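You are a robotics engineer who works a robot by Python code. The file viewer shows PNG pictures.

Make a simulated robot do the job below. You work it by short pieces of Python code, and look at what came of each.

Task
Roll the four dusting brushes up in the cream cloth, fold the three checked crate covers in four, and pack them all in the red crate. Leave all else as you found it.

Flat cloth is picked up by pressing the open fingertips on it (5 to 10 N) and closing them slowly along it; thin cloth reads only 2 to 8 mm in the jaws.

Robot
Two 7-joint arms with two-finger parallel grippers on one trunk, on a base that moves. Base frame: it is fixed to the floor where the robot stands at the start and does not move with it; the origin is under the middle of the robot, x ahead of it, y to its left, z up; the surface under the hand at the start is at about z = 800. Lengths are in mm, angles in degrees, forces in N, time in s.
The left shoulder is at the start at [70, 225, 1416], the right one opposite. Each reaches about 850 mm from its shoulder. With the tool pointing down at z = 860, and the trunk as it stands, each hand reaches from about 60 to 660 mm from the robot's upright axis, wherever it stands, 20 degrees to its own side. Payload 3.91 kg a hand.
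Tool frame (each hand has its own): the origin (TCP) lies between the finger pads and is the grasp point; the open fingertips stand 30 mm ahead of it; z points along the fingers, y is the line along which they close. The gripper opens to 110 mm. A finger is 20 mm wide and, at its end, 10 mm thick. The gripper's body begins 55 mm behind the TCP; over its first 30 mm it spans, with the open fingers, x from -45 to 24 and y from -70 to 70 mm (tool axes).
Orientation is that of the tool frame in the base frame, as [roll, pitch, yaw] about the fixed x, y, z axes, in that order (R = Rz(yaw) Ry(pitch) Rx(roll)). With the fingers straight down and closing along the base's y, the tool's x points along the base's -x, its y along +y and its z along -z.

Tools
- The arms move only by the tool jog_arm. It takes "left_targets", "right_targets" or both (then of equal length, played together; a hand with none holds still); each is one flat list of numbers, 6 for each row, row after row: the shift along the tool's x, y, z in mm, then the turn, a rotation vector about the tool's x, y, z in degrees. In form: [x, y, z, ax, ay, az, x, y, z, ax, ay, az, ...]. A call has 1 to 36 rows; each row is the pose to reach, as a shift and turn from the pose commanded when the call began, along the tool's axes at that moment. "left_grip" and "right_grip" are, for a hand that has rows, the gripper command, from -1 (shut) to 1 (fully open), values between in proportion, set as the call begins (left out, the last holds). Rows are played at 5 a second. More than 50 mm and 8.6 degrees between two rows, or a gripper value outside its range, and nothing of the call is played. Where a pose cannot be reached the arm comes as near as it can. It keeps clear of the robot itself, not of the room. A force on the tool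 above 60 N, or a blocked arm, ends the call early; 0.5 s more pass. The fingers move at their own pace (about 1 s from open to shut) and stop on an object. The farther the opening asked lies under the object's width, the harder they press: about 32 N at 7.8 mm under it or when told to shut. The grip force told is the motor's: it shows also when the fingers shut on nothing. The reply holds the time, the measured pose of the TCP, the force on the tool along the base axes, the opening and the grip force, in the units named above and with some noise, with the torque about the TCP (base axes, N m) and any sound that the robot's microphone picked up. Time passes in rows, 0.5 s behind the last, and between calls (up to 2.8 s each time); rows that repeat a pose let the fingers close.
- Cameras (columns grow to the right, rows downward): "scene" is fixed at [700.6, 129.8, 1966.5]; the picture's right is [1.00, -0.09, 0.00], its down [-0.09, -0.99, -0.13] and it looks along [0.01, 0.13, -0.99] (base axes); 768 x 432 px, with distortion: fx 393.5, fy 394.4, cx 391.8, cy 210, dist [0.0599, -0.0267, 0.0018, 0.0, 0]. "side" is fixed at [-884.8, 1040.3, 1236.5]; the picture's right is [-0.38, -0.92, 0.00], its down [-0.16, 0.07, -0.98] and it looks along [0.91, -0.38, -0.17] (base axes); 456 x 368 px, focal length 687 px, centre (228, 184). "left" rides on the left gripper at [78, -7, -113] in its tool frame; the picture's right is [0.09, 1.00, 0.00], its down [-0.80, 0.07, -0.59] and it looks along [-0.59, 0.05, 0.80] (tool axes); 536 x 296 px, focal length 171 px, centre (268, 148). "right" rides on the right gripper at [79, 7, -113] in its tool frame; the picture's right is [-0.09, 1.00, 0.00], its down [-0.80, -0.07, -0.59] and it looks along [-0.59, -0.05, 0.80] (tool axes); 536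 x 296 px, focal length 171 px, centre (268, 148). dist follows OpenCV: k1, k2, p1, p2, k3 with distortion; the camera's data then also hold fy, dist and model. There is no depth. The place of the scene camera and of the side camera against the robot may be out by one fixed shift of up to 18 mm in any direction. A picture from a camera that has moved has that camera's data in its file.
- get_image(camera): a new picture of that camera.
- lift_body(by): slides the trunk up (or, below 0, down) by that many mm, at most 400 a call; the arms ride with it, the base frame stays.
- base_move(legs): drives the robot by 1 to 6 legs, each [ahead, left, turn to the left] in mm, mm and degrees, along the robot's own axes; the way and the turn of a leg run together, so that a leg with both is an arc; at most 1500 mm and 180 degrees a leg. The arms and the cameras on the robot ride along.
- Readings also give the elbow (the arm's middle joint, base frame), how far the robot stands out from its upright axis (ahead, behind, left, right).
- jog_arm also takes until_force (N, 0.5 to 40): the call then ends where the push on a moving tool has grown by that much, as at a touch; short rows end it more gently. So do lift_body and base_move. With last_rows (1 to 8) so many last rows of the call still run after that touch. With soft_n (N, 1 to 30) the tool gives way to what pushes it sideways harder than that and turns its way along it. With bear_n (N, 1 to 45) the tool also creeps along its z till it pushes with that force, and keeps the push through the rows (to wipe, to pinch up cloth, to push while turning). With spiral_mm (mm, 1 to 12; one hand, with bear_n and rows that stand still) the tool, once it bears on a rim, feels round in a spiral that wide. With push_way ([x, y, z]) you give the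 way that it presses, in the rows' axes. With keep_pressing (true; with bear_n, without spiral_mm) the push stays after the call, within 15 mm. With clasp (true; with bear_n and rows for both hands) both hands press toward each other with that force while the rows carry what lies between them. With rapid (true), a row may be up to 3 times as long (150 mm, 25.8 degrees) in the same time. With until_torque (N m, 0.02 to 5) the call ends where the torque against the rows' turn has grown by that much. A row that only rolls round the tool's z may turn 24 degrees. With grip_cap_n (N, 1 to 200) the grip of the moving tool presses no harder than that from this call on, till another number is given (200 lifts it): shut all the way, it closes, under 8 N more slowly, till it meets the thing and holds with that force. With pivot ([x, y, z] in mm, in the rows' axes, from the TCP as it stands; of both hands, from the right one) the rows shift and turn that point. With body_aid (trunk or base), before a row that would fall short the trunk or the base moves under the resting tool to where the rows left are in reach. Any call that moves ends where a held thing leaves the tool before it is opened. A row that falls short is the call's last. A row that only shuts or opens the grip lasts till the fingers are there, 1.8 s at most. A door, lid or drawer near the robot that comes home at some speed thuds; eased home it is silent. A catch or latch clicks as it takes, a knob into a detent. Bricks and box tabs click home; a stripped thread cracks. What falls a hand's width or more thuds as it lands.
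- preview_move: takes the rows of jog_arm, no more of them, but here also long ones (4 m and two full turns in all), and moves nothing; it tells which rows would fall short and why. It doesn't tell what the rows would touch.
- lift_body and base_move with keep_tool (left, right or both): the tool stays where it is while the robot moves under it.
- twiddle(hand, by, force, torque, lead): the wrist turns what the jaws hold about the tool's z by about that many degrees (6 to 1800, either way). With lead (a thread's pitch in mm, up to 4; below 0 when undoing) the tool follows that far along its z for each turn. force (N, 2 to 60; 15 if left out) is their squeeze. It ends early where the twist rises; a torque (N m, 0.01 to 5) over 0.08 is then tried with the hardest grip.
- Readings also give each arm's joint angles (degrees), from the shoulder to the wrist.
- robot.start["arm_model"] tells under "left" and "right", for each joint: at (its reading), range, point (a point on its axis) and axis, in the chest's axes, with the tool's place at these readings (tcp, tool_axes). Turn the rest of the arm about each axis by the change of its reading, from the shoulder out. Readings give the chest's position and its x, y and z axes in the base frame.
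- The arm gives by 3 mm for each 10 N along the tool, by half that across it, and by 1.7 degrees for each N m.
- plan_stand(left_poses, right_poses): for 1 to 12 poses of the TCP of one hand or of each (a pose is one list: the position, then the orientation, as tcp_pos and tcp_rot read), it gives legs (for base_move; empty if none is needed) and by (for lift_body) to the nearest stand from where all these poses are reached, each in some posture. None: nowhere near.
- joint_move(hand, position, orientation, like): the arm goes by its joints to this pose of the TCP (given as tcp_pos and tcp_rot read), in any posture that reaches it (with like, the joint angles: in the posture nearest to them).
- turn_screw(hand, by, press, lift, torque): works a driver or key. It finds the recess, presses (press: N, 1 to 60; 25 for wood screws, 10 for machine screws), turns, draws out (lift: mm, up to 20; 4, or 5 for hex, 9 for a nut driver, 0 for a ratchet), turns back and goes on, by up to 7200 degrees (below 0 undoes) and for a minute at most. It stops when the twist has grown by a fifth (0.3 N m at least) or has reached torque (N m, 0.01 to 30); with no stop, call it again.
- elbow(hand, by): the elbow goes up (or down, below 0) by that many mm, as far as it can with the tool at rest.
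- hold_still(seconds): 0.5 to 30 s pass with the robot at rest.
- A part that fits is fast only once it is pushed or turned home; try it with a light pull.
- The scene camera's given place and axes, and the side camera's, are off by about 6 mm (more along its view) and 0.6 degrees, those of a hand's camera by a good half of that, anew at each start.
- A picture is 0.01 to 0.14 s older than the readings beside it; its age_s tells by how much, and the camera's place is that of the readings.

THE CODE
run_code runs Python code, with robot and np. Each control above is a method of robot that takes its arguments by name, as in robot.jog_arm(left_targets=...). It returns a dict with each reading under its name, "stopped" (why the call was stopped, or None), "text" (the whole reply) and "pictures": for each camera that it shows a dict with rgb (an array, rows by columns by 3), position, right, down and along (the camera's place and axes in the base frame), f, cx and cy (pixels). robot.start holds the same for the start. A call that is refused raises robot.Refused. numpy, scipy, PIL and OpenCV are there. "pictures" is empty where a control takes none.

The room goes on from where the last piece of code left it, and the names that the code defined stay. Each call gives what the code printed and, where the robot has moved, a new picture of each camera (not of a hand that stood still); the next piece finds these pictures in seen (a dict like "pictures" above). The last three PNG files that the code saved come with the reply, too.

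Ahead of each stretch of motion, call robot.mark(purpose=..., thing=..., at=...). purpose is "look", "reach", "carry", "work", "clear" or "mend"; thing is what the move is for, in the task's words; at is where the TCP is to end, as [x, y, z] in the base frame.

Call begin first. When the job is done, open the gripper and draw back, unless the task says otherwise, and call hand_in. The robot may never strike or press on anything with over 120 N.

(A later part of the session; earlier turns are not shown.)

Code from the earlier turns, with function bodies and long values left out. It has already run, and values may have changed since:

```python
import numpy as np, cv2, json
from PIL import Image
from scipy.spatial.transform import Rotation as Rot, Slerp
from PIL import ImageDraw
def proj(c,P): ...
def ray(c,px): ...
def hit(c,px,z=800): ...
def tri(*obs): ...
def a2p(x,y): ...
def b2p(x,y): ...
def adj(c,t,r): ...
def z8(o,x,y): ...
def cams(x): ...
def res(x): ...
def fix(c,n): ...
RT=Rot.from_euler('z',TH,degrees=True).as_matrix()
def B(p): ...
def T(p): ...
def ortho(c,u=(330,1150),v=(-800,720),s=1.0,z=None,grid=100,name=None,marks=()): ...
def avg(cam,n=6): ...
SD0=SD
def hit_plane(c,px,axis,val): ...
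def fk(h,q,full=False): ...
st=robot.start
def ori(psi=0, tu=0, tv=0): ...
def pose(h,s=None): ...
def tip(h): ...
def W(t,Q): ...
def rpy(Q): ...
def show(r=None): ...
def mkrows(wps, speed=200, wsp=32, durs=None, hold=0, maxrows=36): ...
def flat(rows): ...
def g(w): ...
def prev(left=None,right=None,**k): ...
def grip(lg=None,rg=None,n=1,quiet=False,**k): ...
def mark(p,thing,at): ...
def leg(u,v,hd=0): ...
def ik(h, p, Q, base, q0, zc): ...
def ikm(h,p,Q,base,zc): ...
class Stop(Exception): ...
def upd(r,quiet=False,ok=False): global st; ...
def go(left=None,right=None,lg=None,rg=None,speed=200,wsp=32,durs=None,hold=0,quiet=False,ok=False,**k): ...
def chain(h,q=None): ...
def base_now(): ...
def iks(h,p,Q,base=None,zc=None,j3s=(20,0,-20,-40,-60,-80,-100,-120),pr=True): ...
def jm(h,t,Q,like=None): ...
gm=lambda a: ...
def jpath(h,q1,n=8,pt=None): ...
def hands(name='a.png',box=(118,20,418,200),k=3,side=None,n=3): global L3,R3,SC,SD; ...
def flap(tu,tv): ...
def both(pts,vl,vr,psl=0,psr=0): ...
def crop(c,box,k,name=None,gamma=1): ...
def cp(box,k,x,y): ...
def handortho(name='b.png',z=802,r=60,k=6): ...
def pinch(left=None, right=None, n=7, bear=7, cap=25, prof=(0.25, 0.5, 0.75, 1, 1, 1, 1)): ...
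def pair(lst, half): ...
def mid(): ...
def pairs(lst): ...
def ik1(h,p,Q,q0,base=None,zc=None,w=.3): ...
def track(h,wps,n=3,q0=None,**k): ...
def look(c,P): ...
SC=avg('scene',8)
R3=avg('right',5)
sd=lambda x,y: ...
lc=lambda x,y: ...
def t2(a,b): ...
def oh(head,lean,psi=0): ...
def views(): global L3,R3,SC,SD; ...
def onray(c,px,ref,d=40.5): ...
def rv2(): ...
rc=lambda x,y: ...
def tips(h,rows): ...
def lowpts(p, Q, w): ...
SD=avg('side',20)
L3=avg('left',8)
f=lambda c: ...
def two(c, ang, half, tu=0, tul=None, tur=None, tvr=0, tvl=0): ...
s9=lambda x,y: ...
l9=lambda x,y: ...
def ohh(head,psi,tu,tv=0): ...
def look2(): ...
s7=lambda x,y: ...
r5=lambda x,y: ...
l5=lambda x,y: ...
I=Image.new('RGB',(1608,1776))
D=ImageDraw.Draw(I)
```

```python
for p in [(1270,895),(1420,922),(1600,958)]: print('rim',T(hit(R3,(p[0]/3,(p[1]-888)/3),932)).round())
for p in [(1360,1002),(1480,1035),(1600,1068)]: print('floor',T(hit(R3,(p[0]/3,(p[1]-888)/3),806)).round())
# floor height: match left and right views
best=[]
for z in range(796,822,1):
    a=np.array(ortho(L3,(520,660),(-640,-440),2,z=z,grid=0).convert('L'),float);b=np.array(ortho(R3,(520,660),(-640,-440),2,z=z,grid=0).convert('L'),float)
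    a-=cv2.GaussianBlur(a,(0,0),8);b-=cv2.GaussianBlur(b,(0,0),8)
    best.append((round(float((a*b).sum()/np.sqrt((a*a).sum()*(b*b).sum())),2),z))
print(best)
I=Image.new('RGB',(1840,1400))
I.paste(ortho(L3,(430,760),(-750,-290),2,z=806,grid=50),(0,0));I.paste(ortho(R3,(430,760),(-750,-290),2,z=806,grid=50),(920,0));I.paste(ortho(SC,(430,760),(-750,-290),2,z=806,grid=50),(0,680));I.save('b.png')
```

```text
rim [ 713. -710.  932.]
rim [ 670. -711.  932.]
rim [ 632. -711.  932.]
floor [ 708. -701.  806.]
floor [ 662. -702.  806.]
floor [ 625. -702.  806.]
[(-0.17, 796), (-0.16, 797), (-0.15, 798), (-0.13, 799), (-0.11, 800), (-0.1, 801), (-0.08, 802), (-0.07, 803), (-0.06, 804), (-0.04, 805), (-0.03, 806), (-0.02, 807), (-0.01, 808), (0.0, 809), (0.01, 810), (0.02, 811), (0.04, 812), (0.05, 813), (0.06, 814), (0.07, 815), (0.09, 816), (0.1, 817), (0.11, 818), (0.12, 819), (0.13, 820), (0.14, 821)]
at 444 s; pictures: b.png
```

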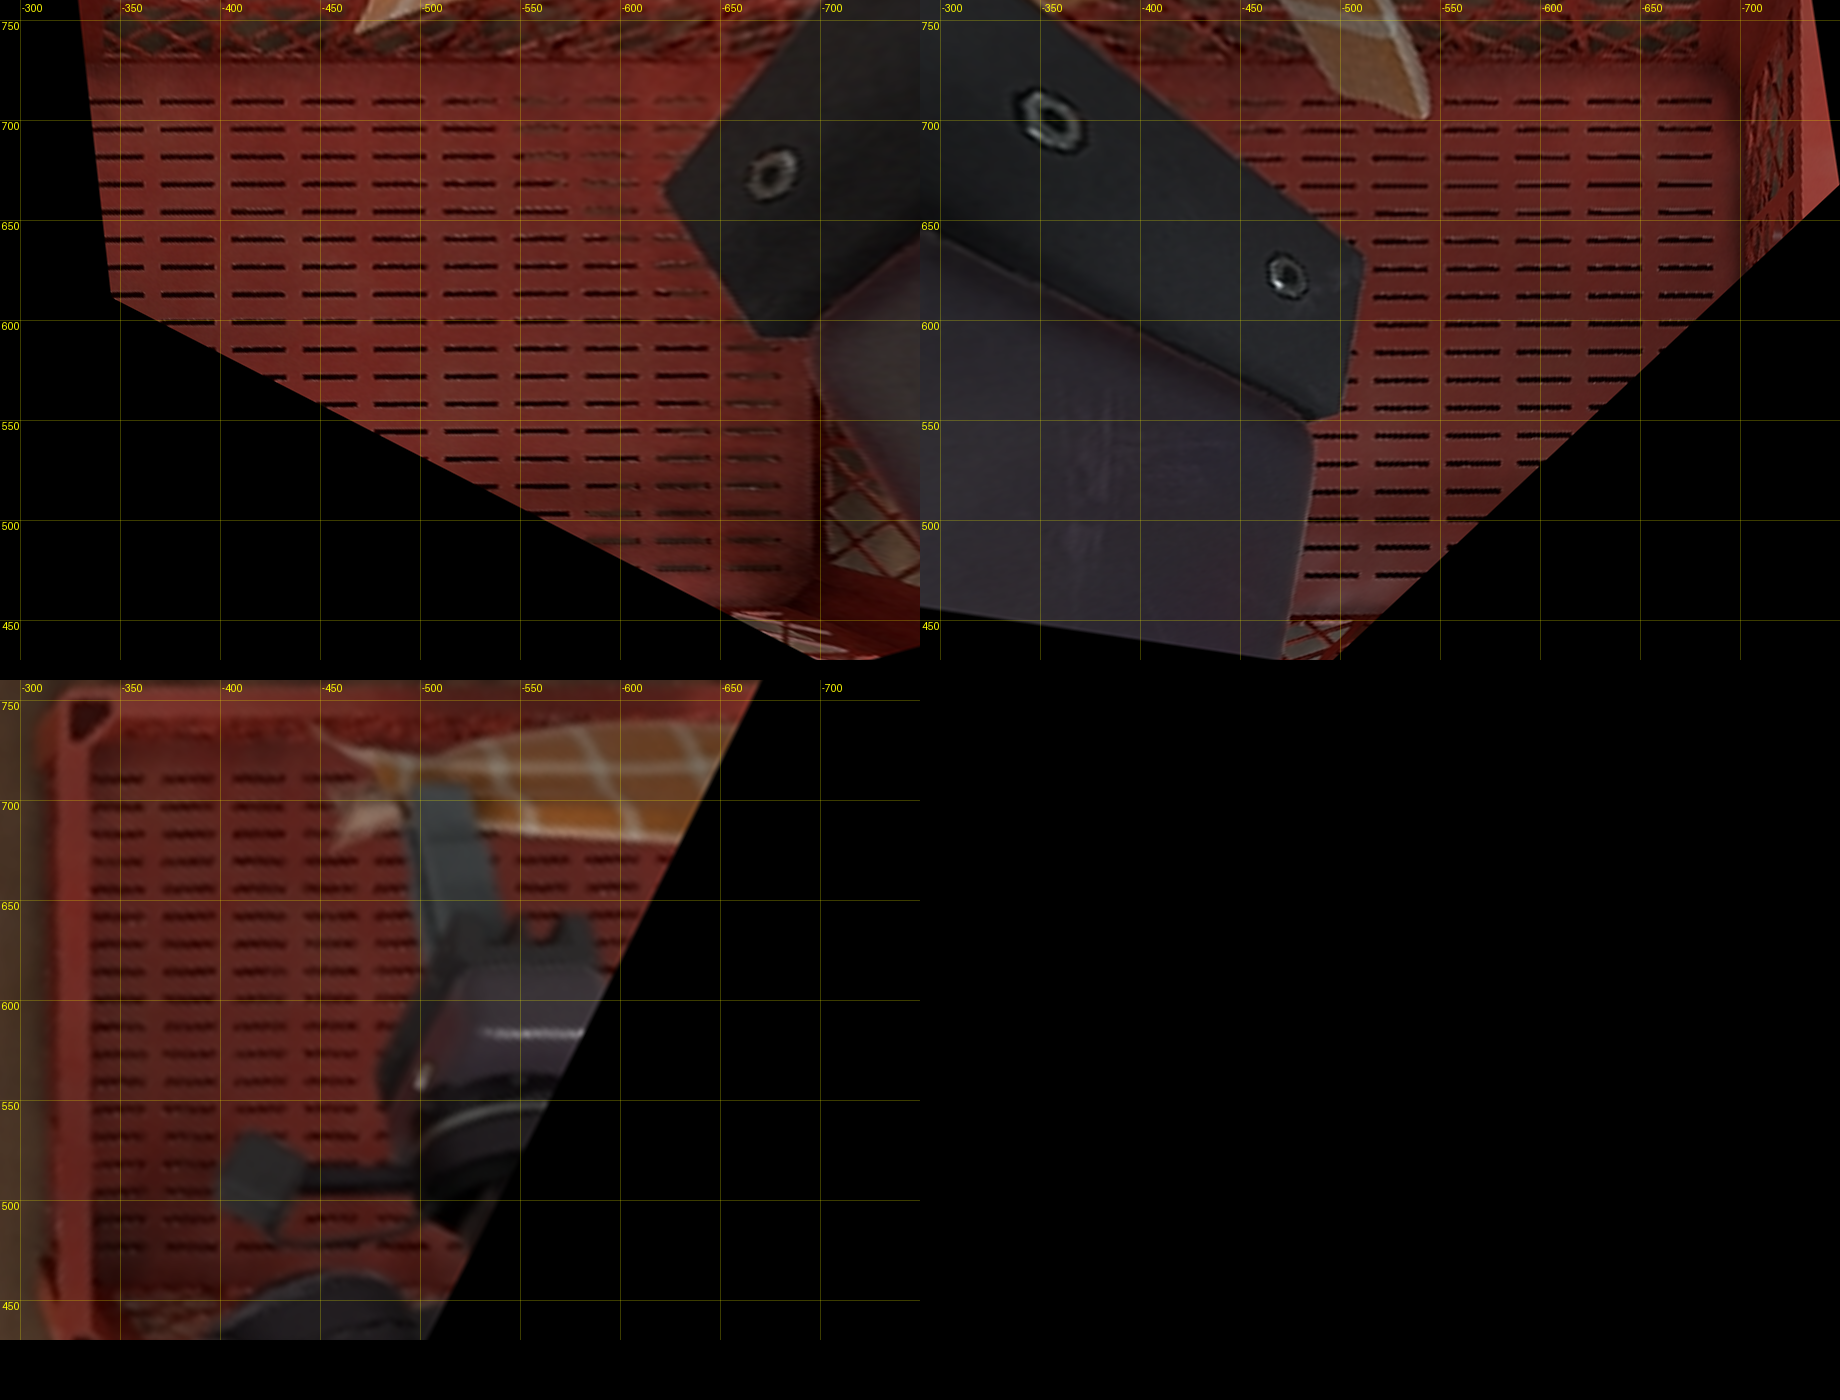

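```python
def handpts(p,Q):
    P=[[x,y,z] for x in (-45,24) for y in (-70,70) for z in (-55,-70,-85,-105)]
    P+=[[45*np.cos(a),45*np.sin(a),z] for a in np.arange(8)*np.pi/4 for z in (-120,-150,-180,-210)]
    P+=[[79+x,y,-113+z] for x in (-22,22) for y in (-25,25) for z in (-25,18)]
    return np.array(P,float)@Q.T+p
def clear(h,wps,**k):
    rows=mkrows({h:wps},**k)[h];p0,Q0=pose(h);out=[]
    for r in rows:
        P=handpts(p0+Q0@r[:3],Q0@Rot.from_rotvec(r[3:],degrees=True).as_matrix())
        # distance to the walls (inner 451..736, -710..-314; 14 thick; top 932)
        din=np.min([P[:,0]-453,734-P[:,0],P[:,1]+708,-316-P[:,1]],0)
        dh=np.where(din>0,din,np.maximum(-din-18,0));dz=np.maximum(P[:,2]-932,0)
        out.append(int(np.hypot(dh,dz).min()))
    return out
vl,vr=-429.5,-594
path=[(697,1025,56,22),(722,962,56,22),(704,930,54,22),(655,887,44,16),(615,851,34,7),(591,827,25,0)]
Lw=[W((u,vl,z),ori(-90,t)) for u,z,t,y in path]
Rw=[W((u,vr,z),ohh(y,90+y*10/22,t+y/11,-14*y/22)) for u,z,t,y in path]
print(clear('left',Lw,speed=120),clear('right',Rw,speed=120))
print(prev(left=Lw,right=Rw)['text'])
```

```text
[153, 140, 125, 112, 101, 86, 67, 51, 41, 34, 26, 18, 14, 12, 12] [147, 129, 109, 93, 78, 66, 59, 57, 59, 51, 40, 29, 20, 14, 12, 13]
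12 rows: every row is in reach
every row is in reach
at 444 s; pictures: scene, side
```

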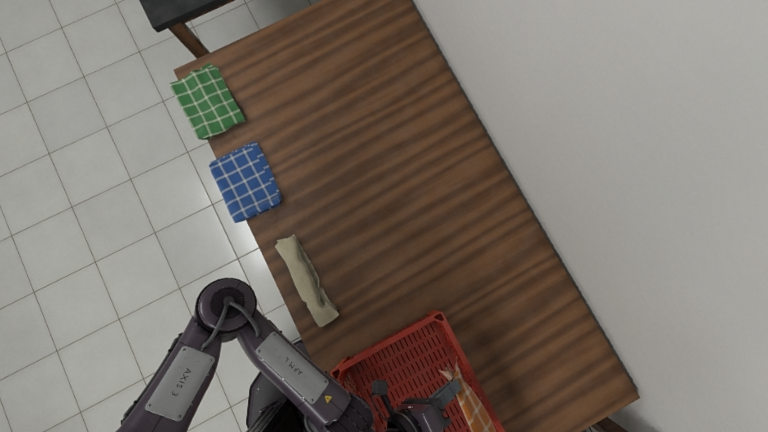

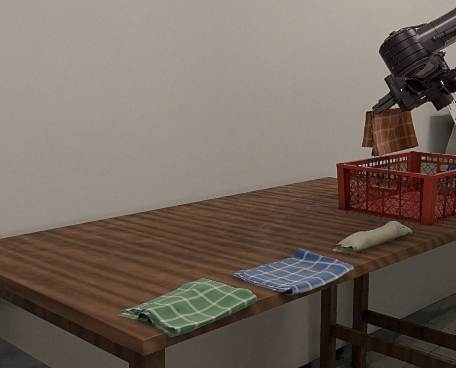

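```python
mark('carry','orange checked crate cover',(591,-512,827))
go(left=Lw,right=Rw,speed=110)
def look3(box=(118,20,418,200)):
    views()
    I=Image.new('RGB',(1800,900))
    I.paste(Image.fromarray((255*(L3['rgb']/255.)**.7).astype('u1')).crop((218,20,398,200)).resize((900,900),Image.BICUBIC),(0,0))
    I.paste(Image.fromarray((255*(R3['rgb']/255.)**.7).astype('u1')).crop((138,20,318,200)).resize((900,900),Image.BICUBIC),(900,0))
    I.save('b.png')
    ortho(SC,(430,760),(-700,-290),3,z=812,grid=50,name='o.png')
look3()
```

```text
left tip [ 591.3 -429.   826.9] z [ 42   0 -91] x [  0 100   0] w 4.0 gf 32.1 F [ 2.6 -2.6 -0.7] q [ 32  31 -78  92 -27 -60  14] elb [ 361. -132. 1164.]
right tip [ 591.2 -591.6  827.3] z [ 42   0 -91] x [   0 -100    0] w 3.1 gf 32.3 F [0.4 2.4 0.5] q [  2  24 -46  96   2 -63 -41] elb [ 239. -832. 1109.]
t 448.5 base [ 145.9 -497.5] 0.3 chest z 1387.3 stopped None
["left joints allow a turn about the tool's z of: [260.0, -210.0]", "right joints allow a turn about the tool's z of: [110.0, -250.0]", 'stops so far: 4']
at 449 s; pictures: scene, right, left, side, b.png, o.png
```

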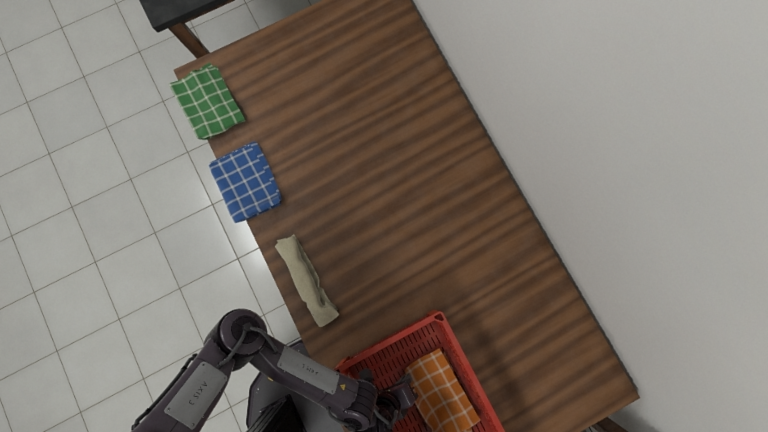

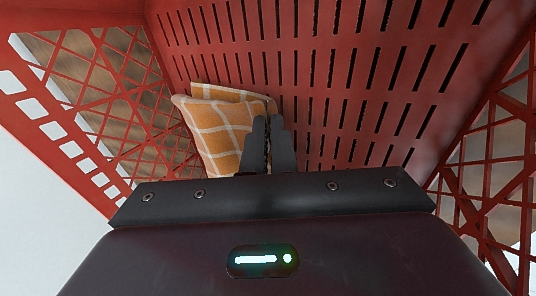

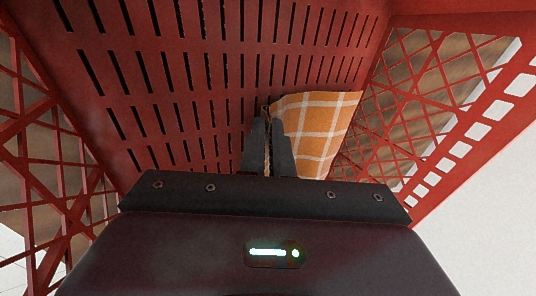

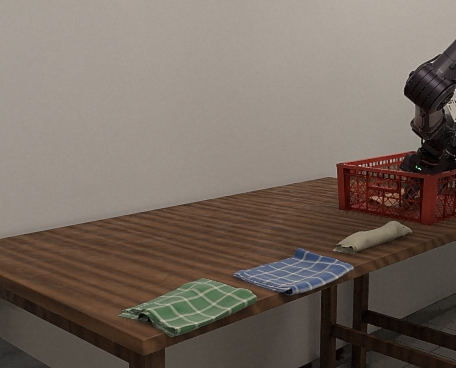

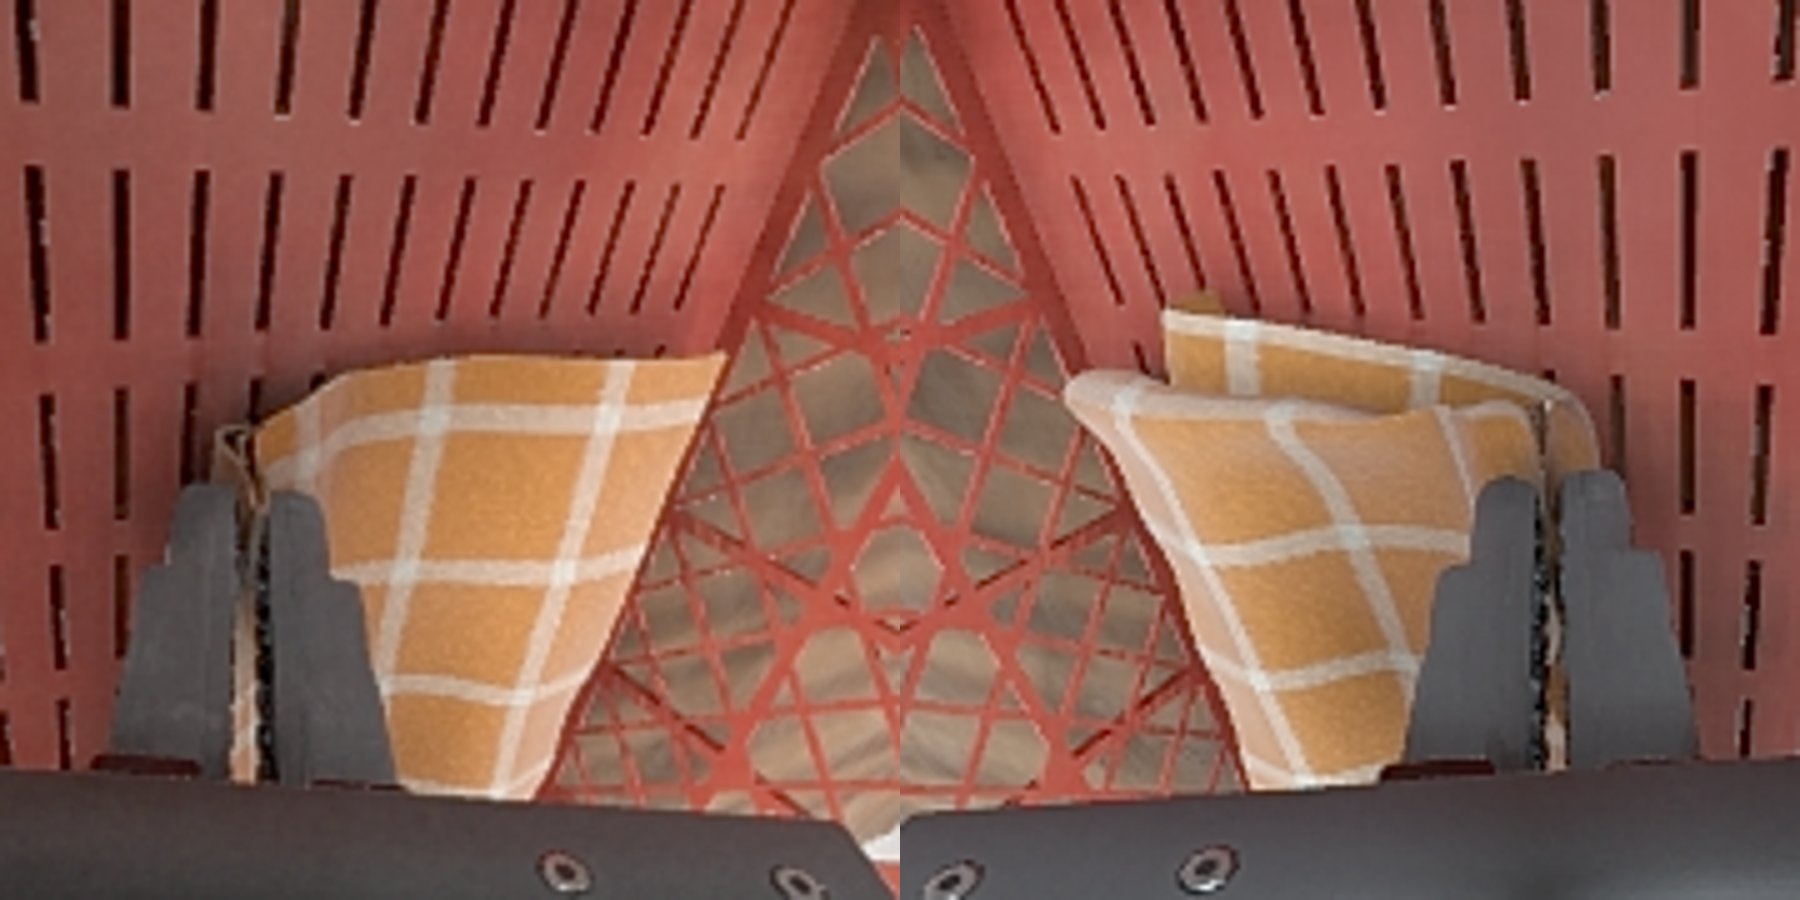

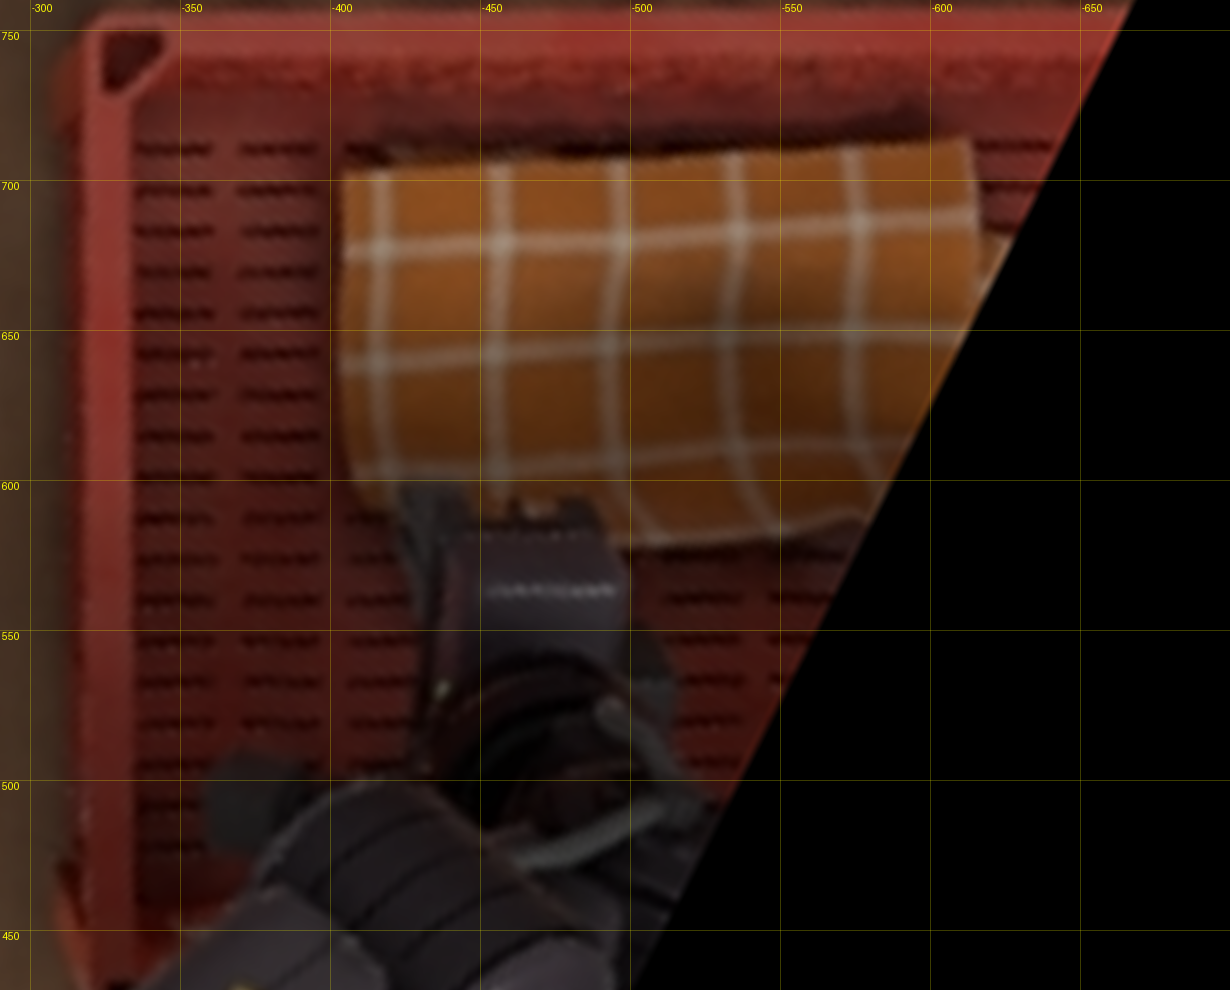

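```python
so=lambda u,v,z=812:tuple(proj(SC,B(np.array([u,v,z],float)))[0])
print('top far left',t2((L3,(363,90.4)),(SC,so(703,-404))),'top far right',t2((R3,(171.5,97)),(SC,so(714,-612))))
print('stripe L',t2((L3,(218+620/5,20+362/5)),(SC,so(677,-404))),t2((L3,(218+442/5,20+358/5)),(SC,so(638,-403))))
for p in [(1165,312),(1195,294),(1218,296),(1240,322),(1425,358)]: print(p,T(hit(R3,(138+(p[0]-900)/5,20+p[1]/5),808)).round())
R3=avg('right',8);L3=avg('left',8);SD=avg('side',15)
I=Image.new('RGB',(1800,1300))
f=lambda c,gm=.6:Image.fromarray((255*(c['rgb']/255.)**gm).astype('u1'))
I.paste(f(R3).crop((160,68,290,125)).resize((1820,798),Image.BICUBIC),(0,0))
I.paste(f(L3).crop((255,80,385,115)).resize((1820,490),Image.BICUBIC),(0,805));I.save('b.png')
crop(SD,(345,165,445,220),14,'a.png',gamma=.7)
```

```text
top far left (array([ 703., -401.,  830.]), array([0.7, 0.7])) top far right (array([ 715., -608.,  826.]), array([1.7, 1.7]))
stripe L (array([ 677., -402.,  825.]), array([1.2, 1.2])) (array([ 638., -403.,  815.]), array([0.7, 0.7]))
(1165, 312) [ 697. -621.  808.]
(1195, 294) [ 686. -626.  808.]
(1218, 296) [ 679. -626.  808.]
(1240, 322) [ 675. -620.  808.]
(1425, 358) [ 627. -615.  808.]
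at 449 s; pictures: b.png, a.png
```

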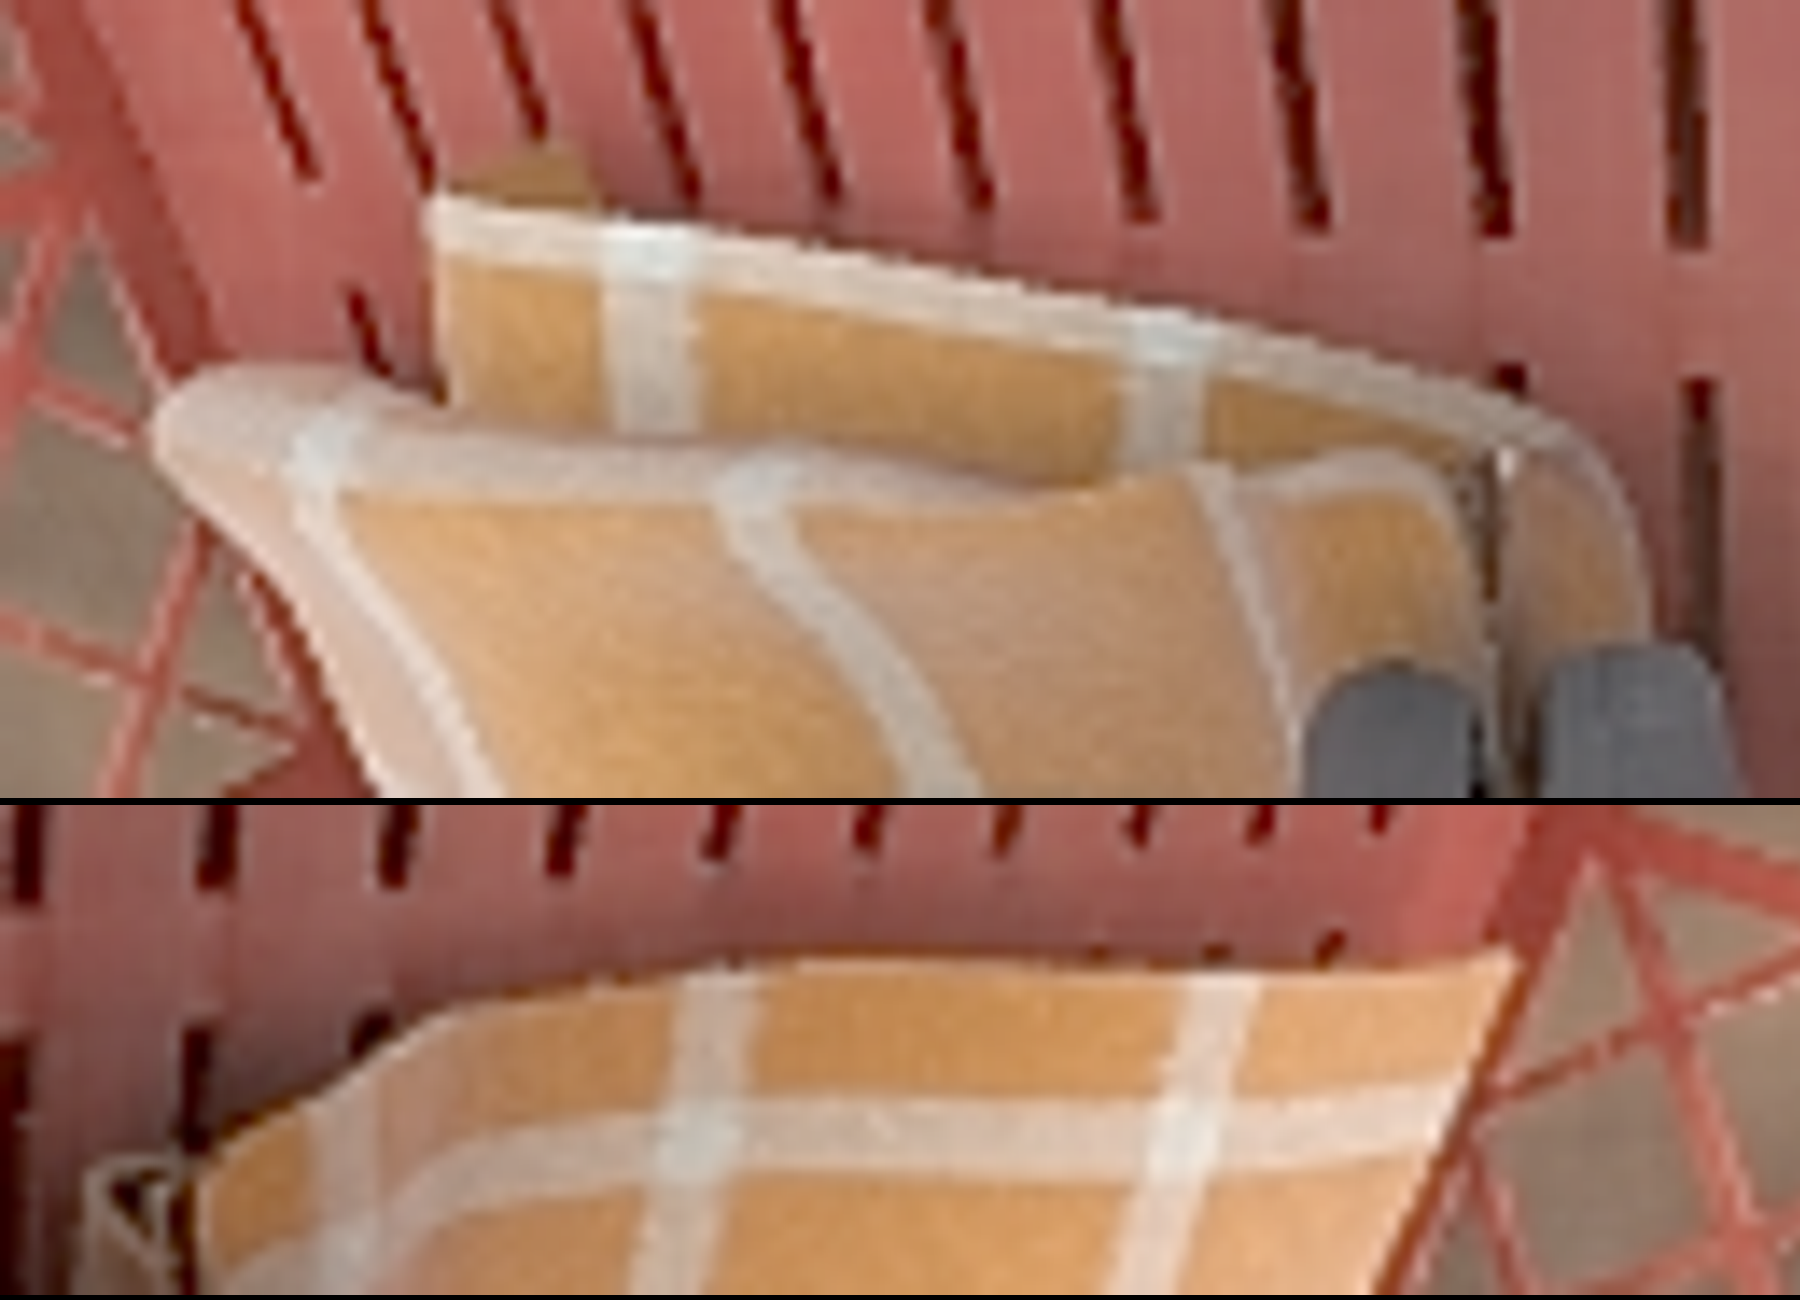

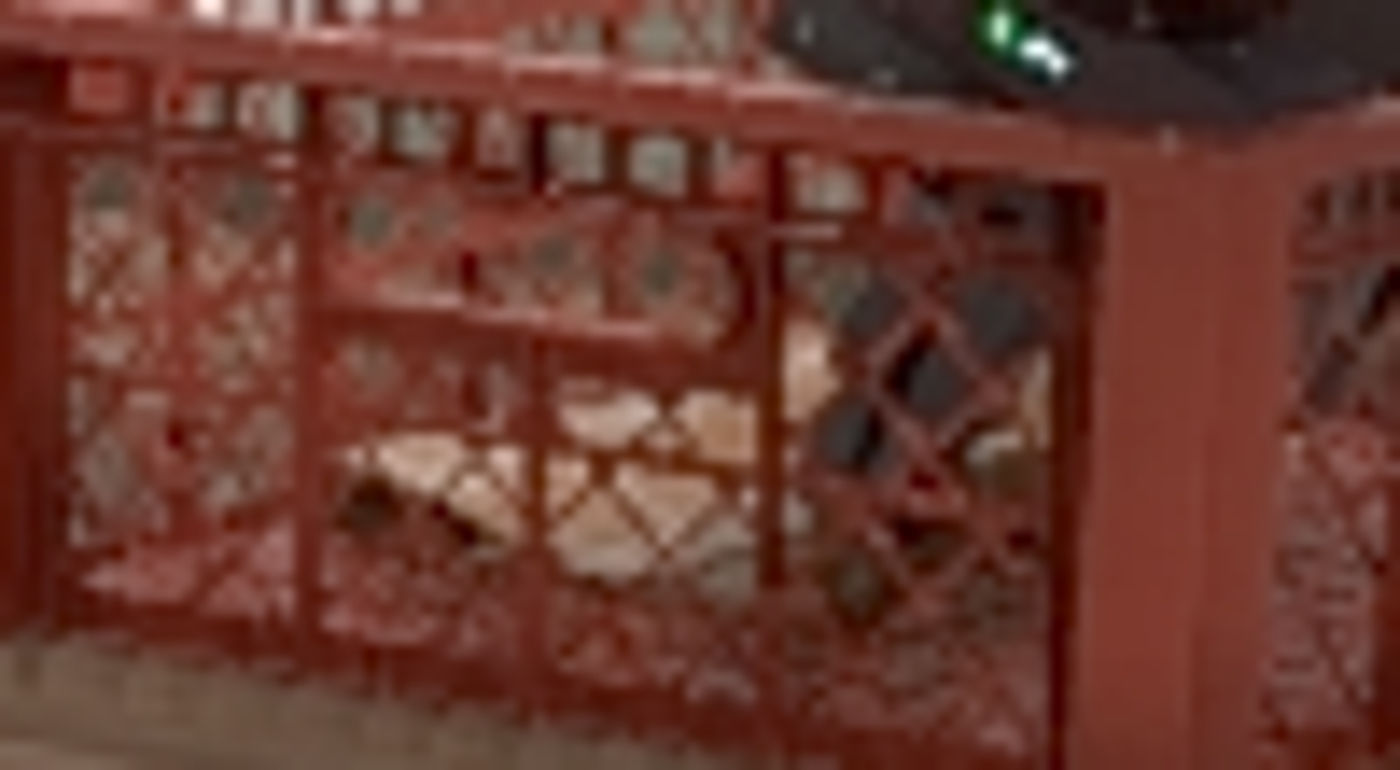

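```python
Lw=[W((565,-429.5,825),ori(-90,14))];Rw=[W((565,-592.5,825),ori(90,14))]
print(clear('left',Lw,durs=[.9]),clear('right',Rw,durs=[.9]))
mark('carry','orange checked crate cover',(565,-511,825))
go(left=Lw,right=Rw,durs=[.9])
look3()
```

```text
[12, 12, 13, 12, 13] [15, 14, 13, 12, 13]
left tip [ 565.5 -429.6  825.4] z [ 24  -1 -97] x [  0 100  -1] w 4.0 gf 32.0 F [ 1.3 -3.4 -0.5] q [ 26  26 -62  89 -52 -60  20] elb [ 343. -153. 1143.]
right tip [ 565.1 -593.1  825.1] z [ 24   0 -97] x [   0 -100    0] w 3.1 gf 31.7 F [ 1.6  2.1 -0.1] q [ -3  16 -32  96 -12 -72 -43] elb [ 217. -793. 1096.]
t 450.6 base [ 145.9 -497.5] 0.3 chest z 1387.3 stopped None
["left joints allow a turn about the tool's z of: [260.0, -250.0]", "right joints allow a turn about the tool's z of: [130.0, -250.0]", 'stops so far: 4']
at 451 s; pictures: scene, right, left, side, b.png, o.png
```

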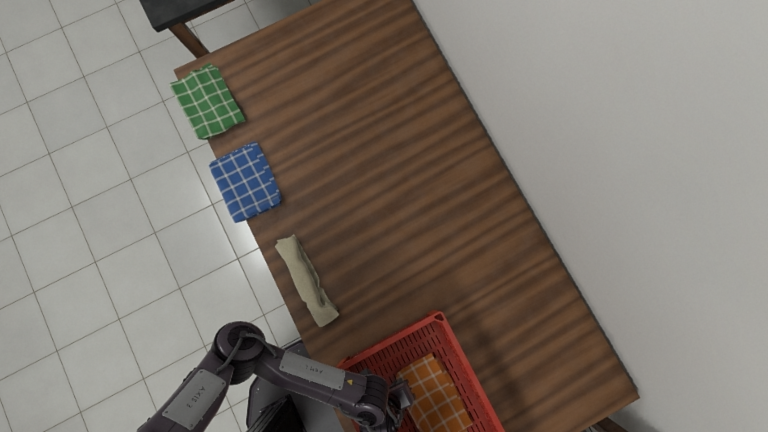

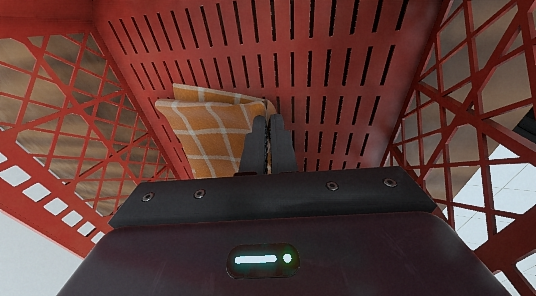

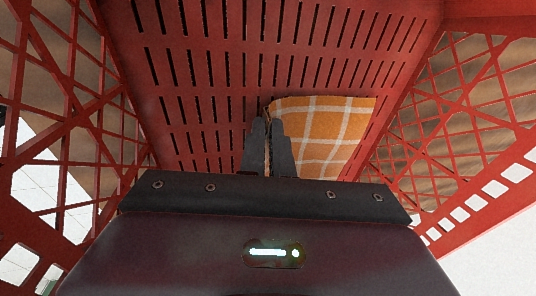

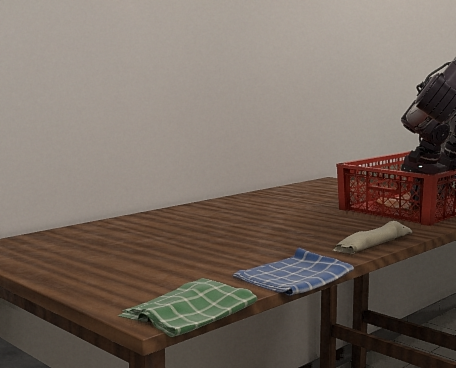

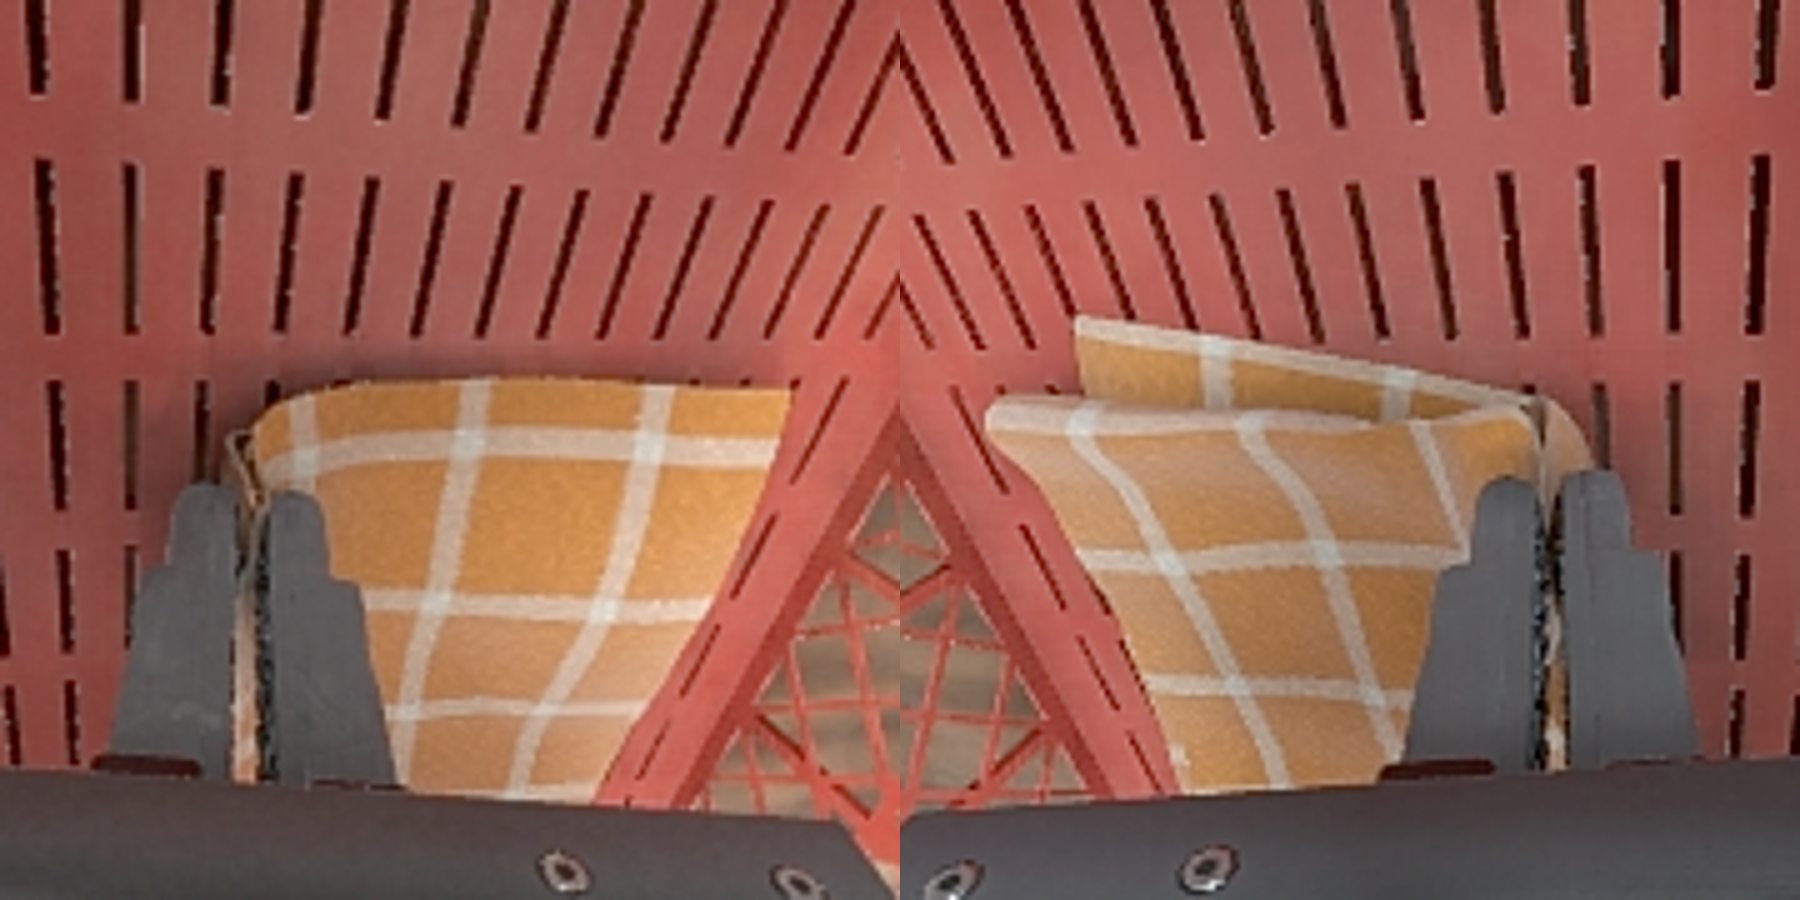

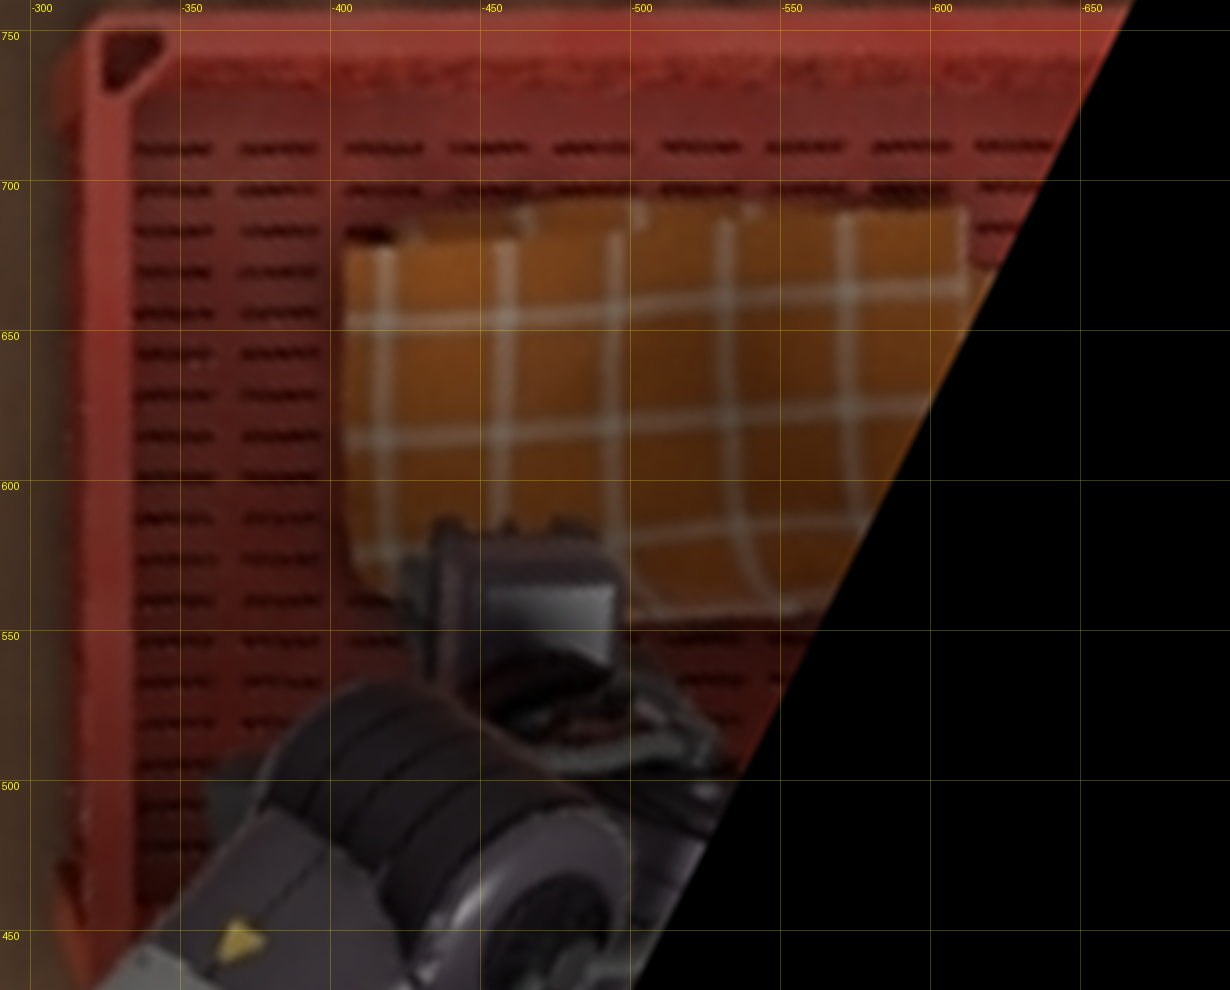

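```python
print([(j['range']) for j in robot.start['arm_model']['left']['joints']] if 'joints' in robot.start['arm_model']['left'] else robot.start['arm_model']['left'])
Lw=[W((560,-429.5,862),ori(-90,13)),W((548,-426,935),ori(-90,11)),W((500,-420,975),ori(-90,10))]
Rw=[W((560,-592.5,862),ori(90,13)),W((548,-585,935),ori(90,11)),W((500,-575,975),ori(90,10))]
print(clear('left',Lw,speed=150),clear('right',Rw,speed=150))
mark('clear','orange checked crate cover',(500,-498,975))
grip(lg=54,rg=54,quiet=True)
go(left=Lw,right=Rw,speed=[90,170,170])
views()
I=Image.new('RGB',(1840,1400))
I.paste(ortho(L3,(430,760),(-750,-290),2,z=810,grid=50),(0,0));I.paste(ortho(R3,(430,760),(-750,-290),2,z=810,grid=50),(920,0));I.paste(ortho(SC,(430,760),(-750,-290),2,z=810,grid=50),(0,680));I.paste(ortho(SC,(330,660),(-290,170),2,z=820,grid=50),(920,680));I.save('b.png')
```

```text
{'at': [-13.42, 110.11, -38.55, 80.62, -39.51, 26.82, 88.61], 'range': [[-66.0, 170.0], [-23.0, 147.0], [-147.0, 147.0], [2.0, 144.0], [-84.0, 84.0], [-115.0, 115.0], [-172.0, 172.0]], 'point': [[65.8, 150.9, 0.8], [65.8, 220.9, 1.0], [72.9, 305.4, 31.4], [102.0, 506.7, 87.3], [281.5, 628.9, -98.4], [281.1, 663.0, -165.2], [281.4, 663.3, -220.2]], 'axis': [[0.0, -1.0, -0.0029], [0.9734, 0.0007, -0.2293], [-0.0788, -0.9381, -0.3373], [-0.775, 0.2705, -0.5712], [0.0245, -0.8903, -0.4548], [-0.9997, -0.0245, -0.0059], [-0.0058, -0.0042, 1.0]], 'slides': [False, False, False, False, False, False, False], 'tcp': [282.2, 663.8, -355.2], 'tool_axes': [[-1.0, -0.0001, -0.0058], [-0.0002, 1.0, 0.0042], [0.0058, 0.0042, -1.0]]}
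[15, 19, 28, 55, 76, 93, 107, 116] [15, 19, 28, 55, 76, 93, 107, 116]
left tip [ 498.8 -421.7  975.3] z [ 18   1 -98] x [  0 100   1] w 53.9 gf 0.0 F [ 3.9 -0.5 -1.6] q [ 71  30 -96 118 -84 -32  88] elb [ 469. -139. 1297.]
right tip [ 500.4 -575.5  975.3] z [ 17   0 -98] x [   0 -100    0] w 53.5 gf 0.0 F [ 0.5  1.6 -0.3] q [ -13    7  -25  125  -20 -101  -45] elb [ 163. -750. 1093.]
t 454.9 base [ 145.9 -497.5] 0.3 chest z 1387.9 stopped None
["left joints allow a turn about the tool's z of: [280.0, -80.0]", "right joints allow a turn about the tool's z of: [20.0, -110.0]", 'stops so far: 4']
at 455 s; pictures: scene, right, left, side, b.png
```

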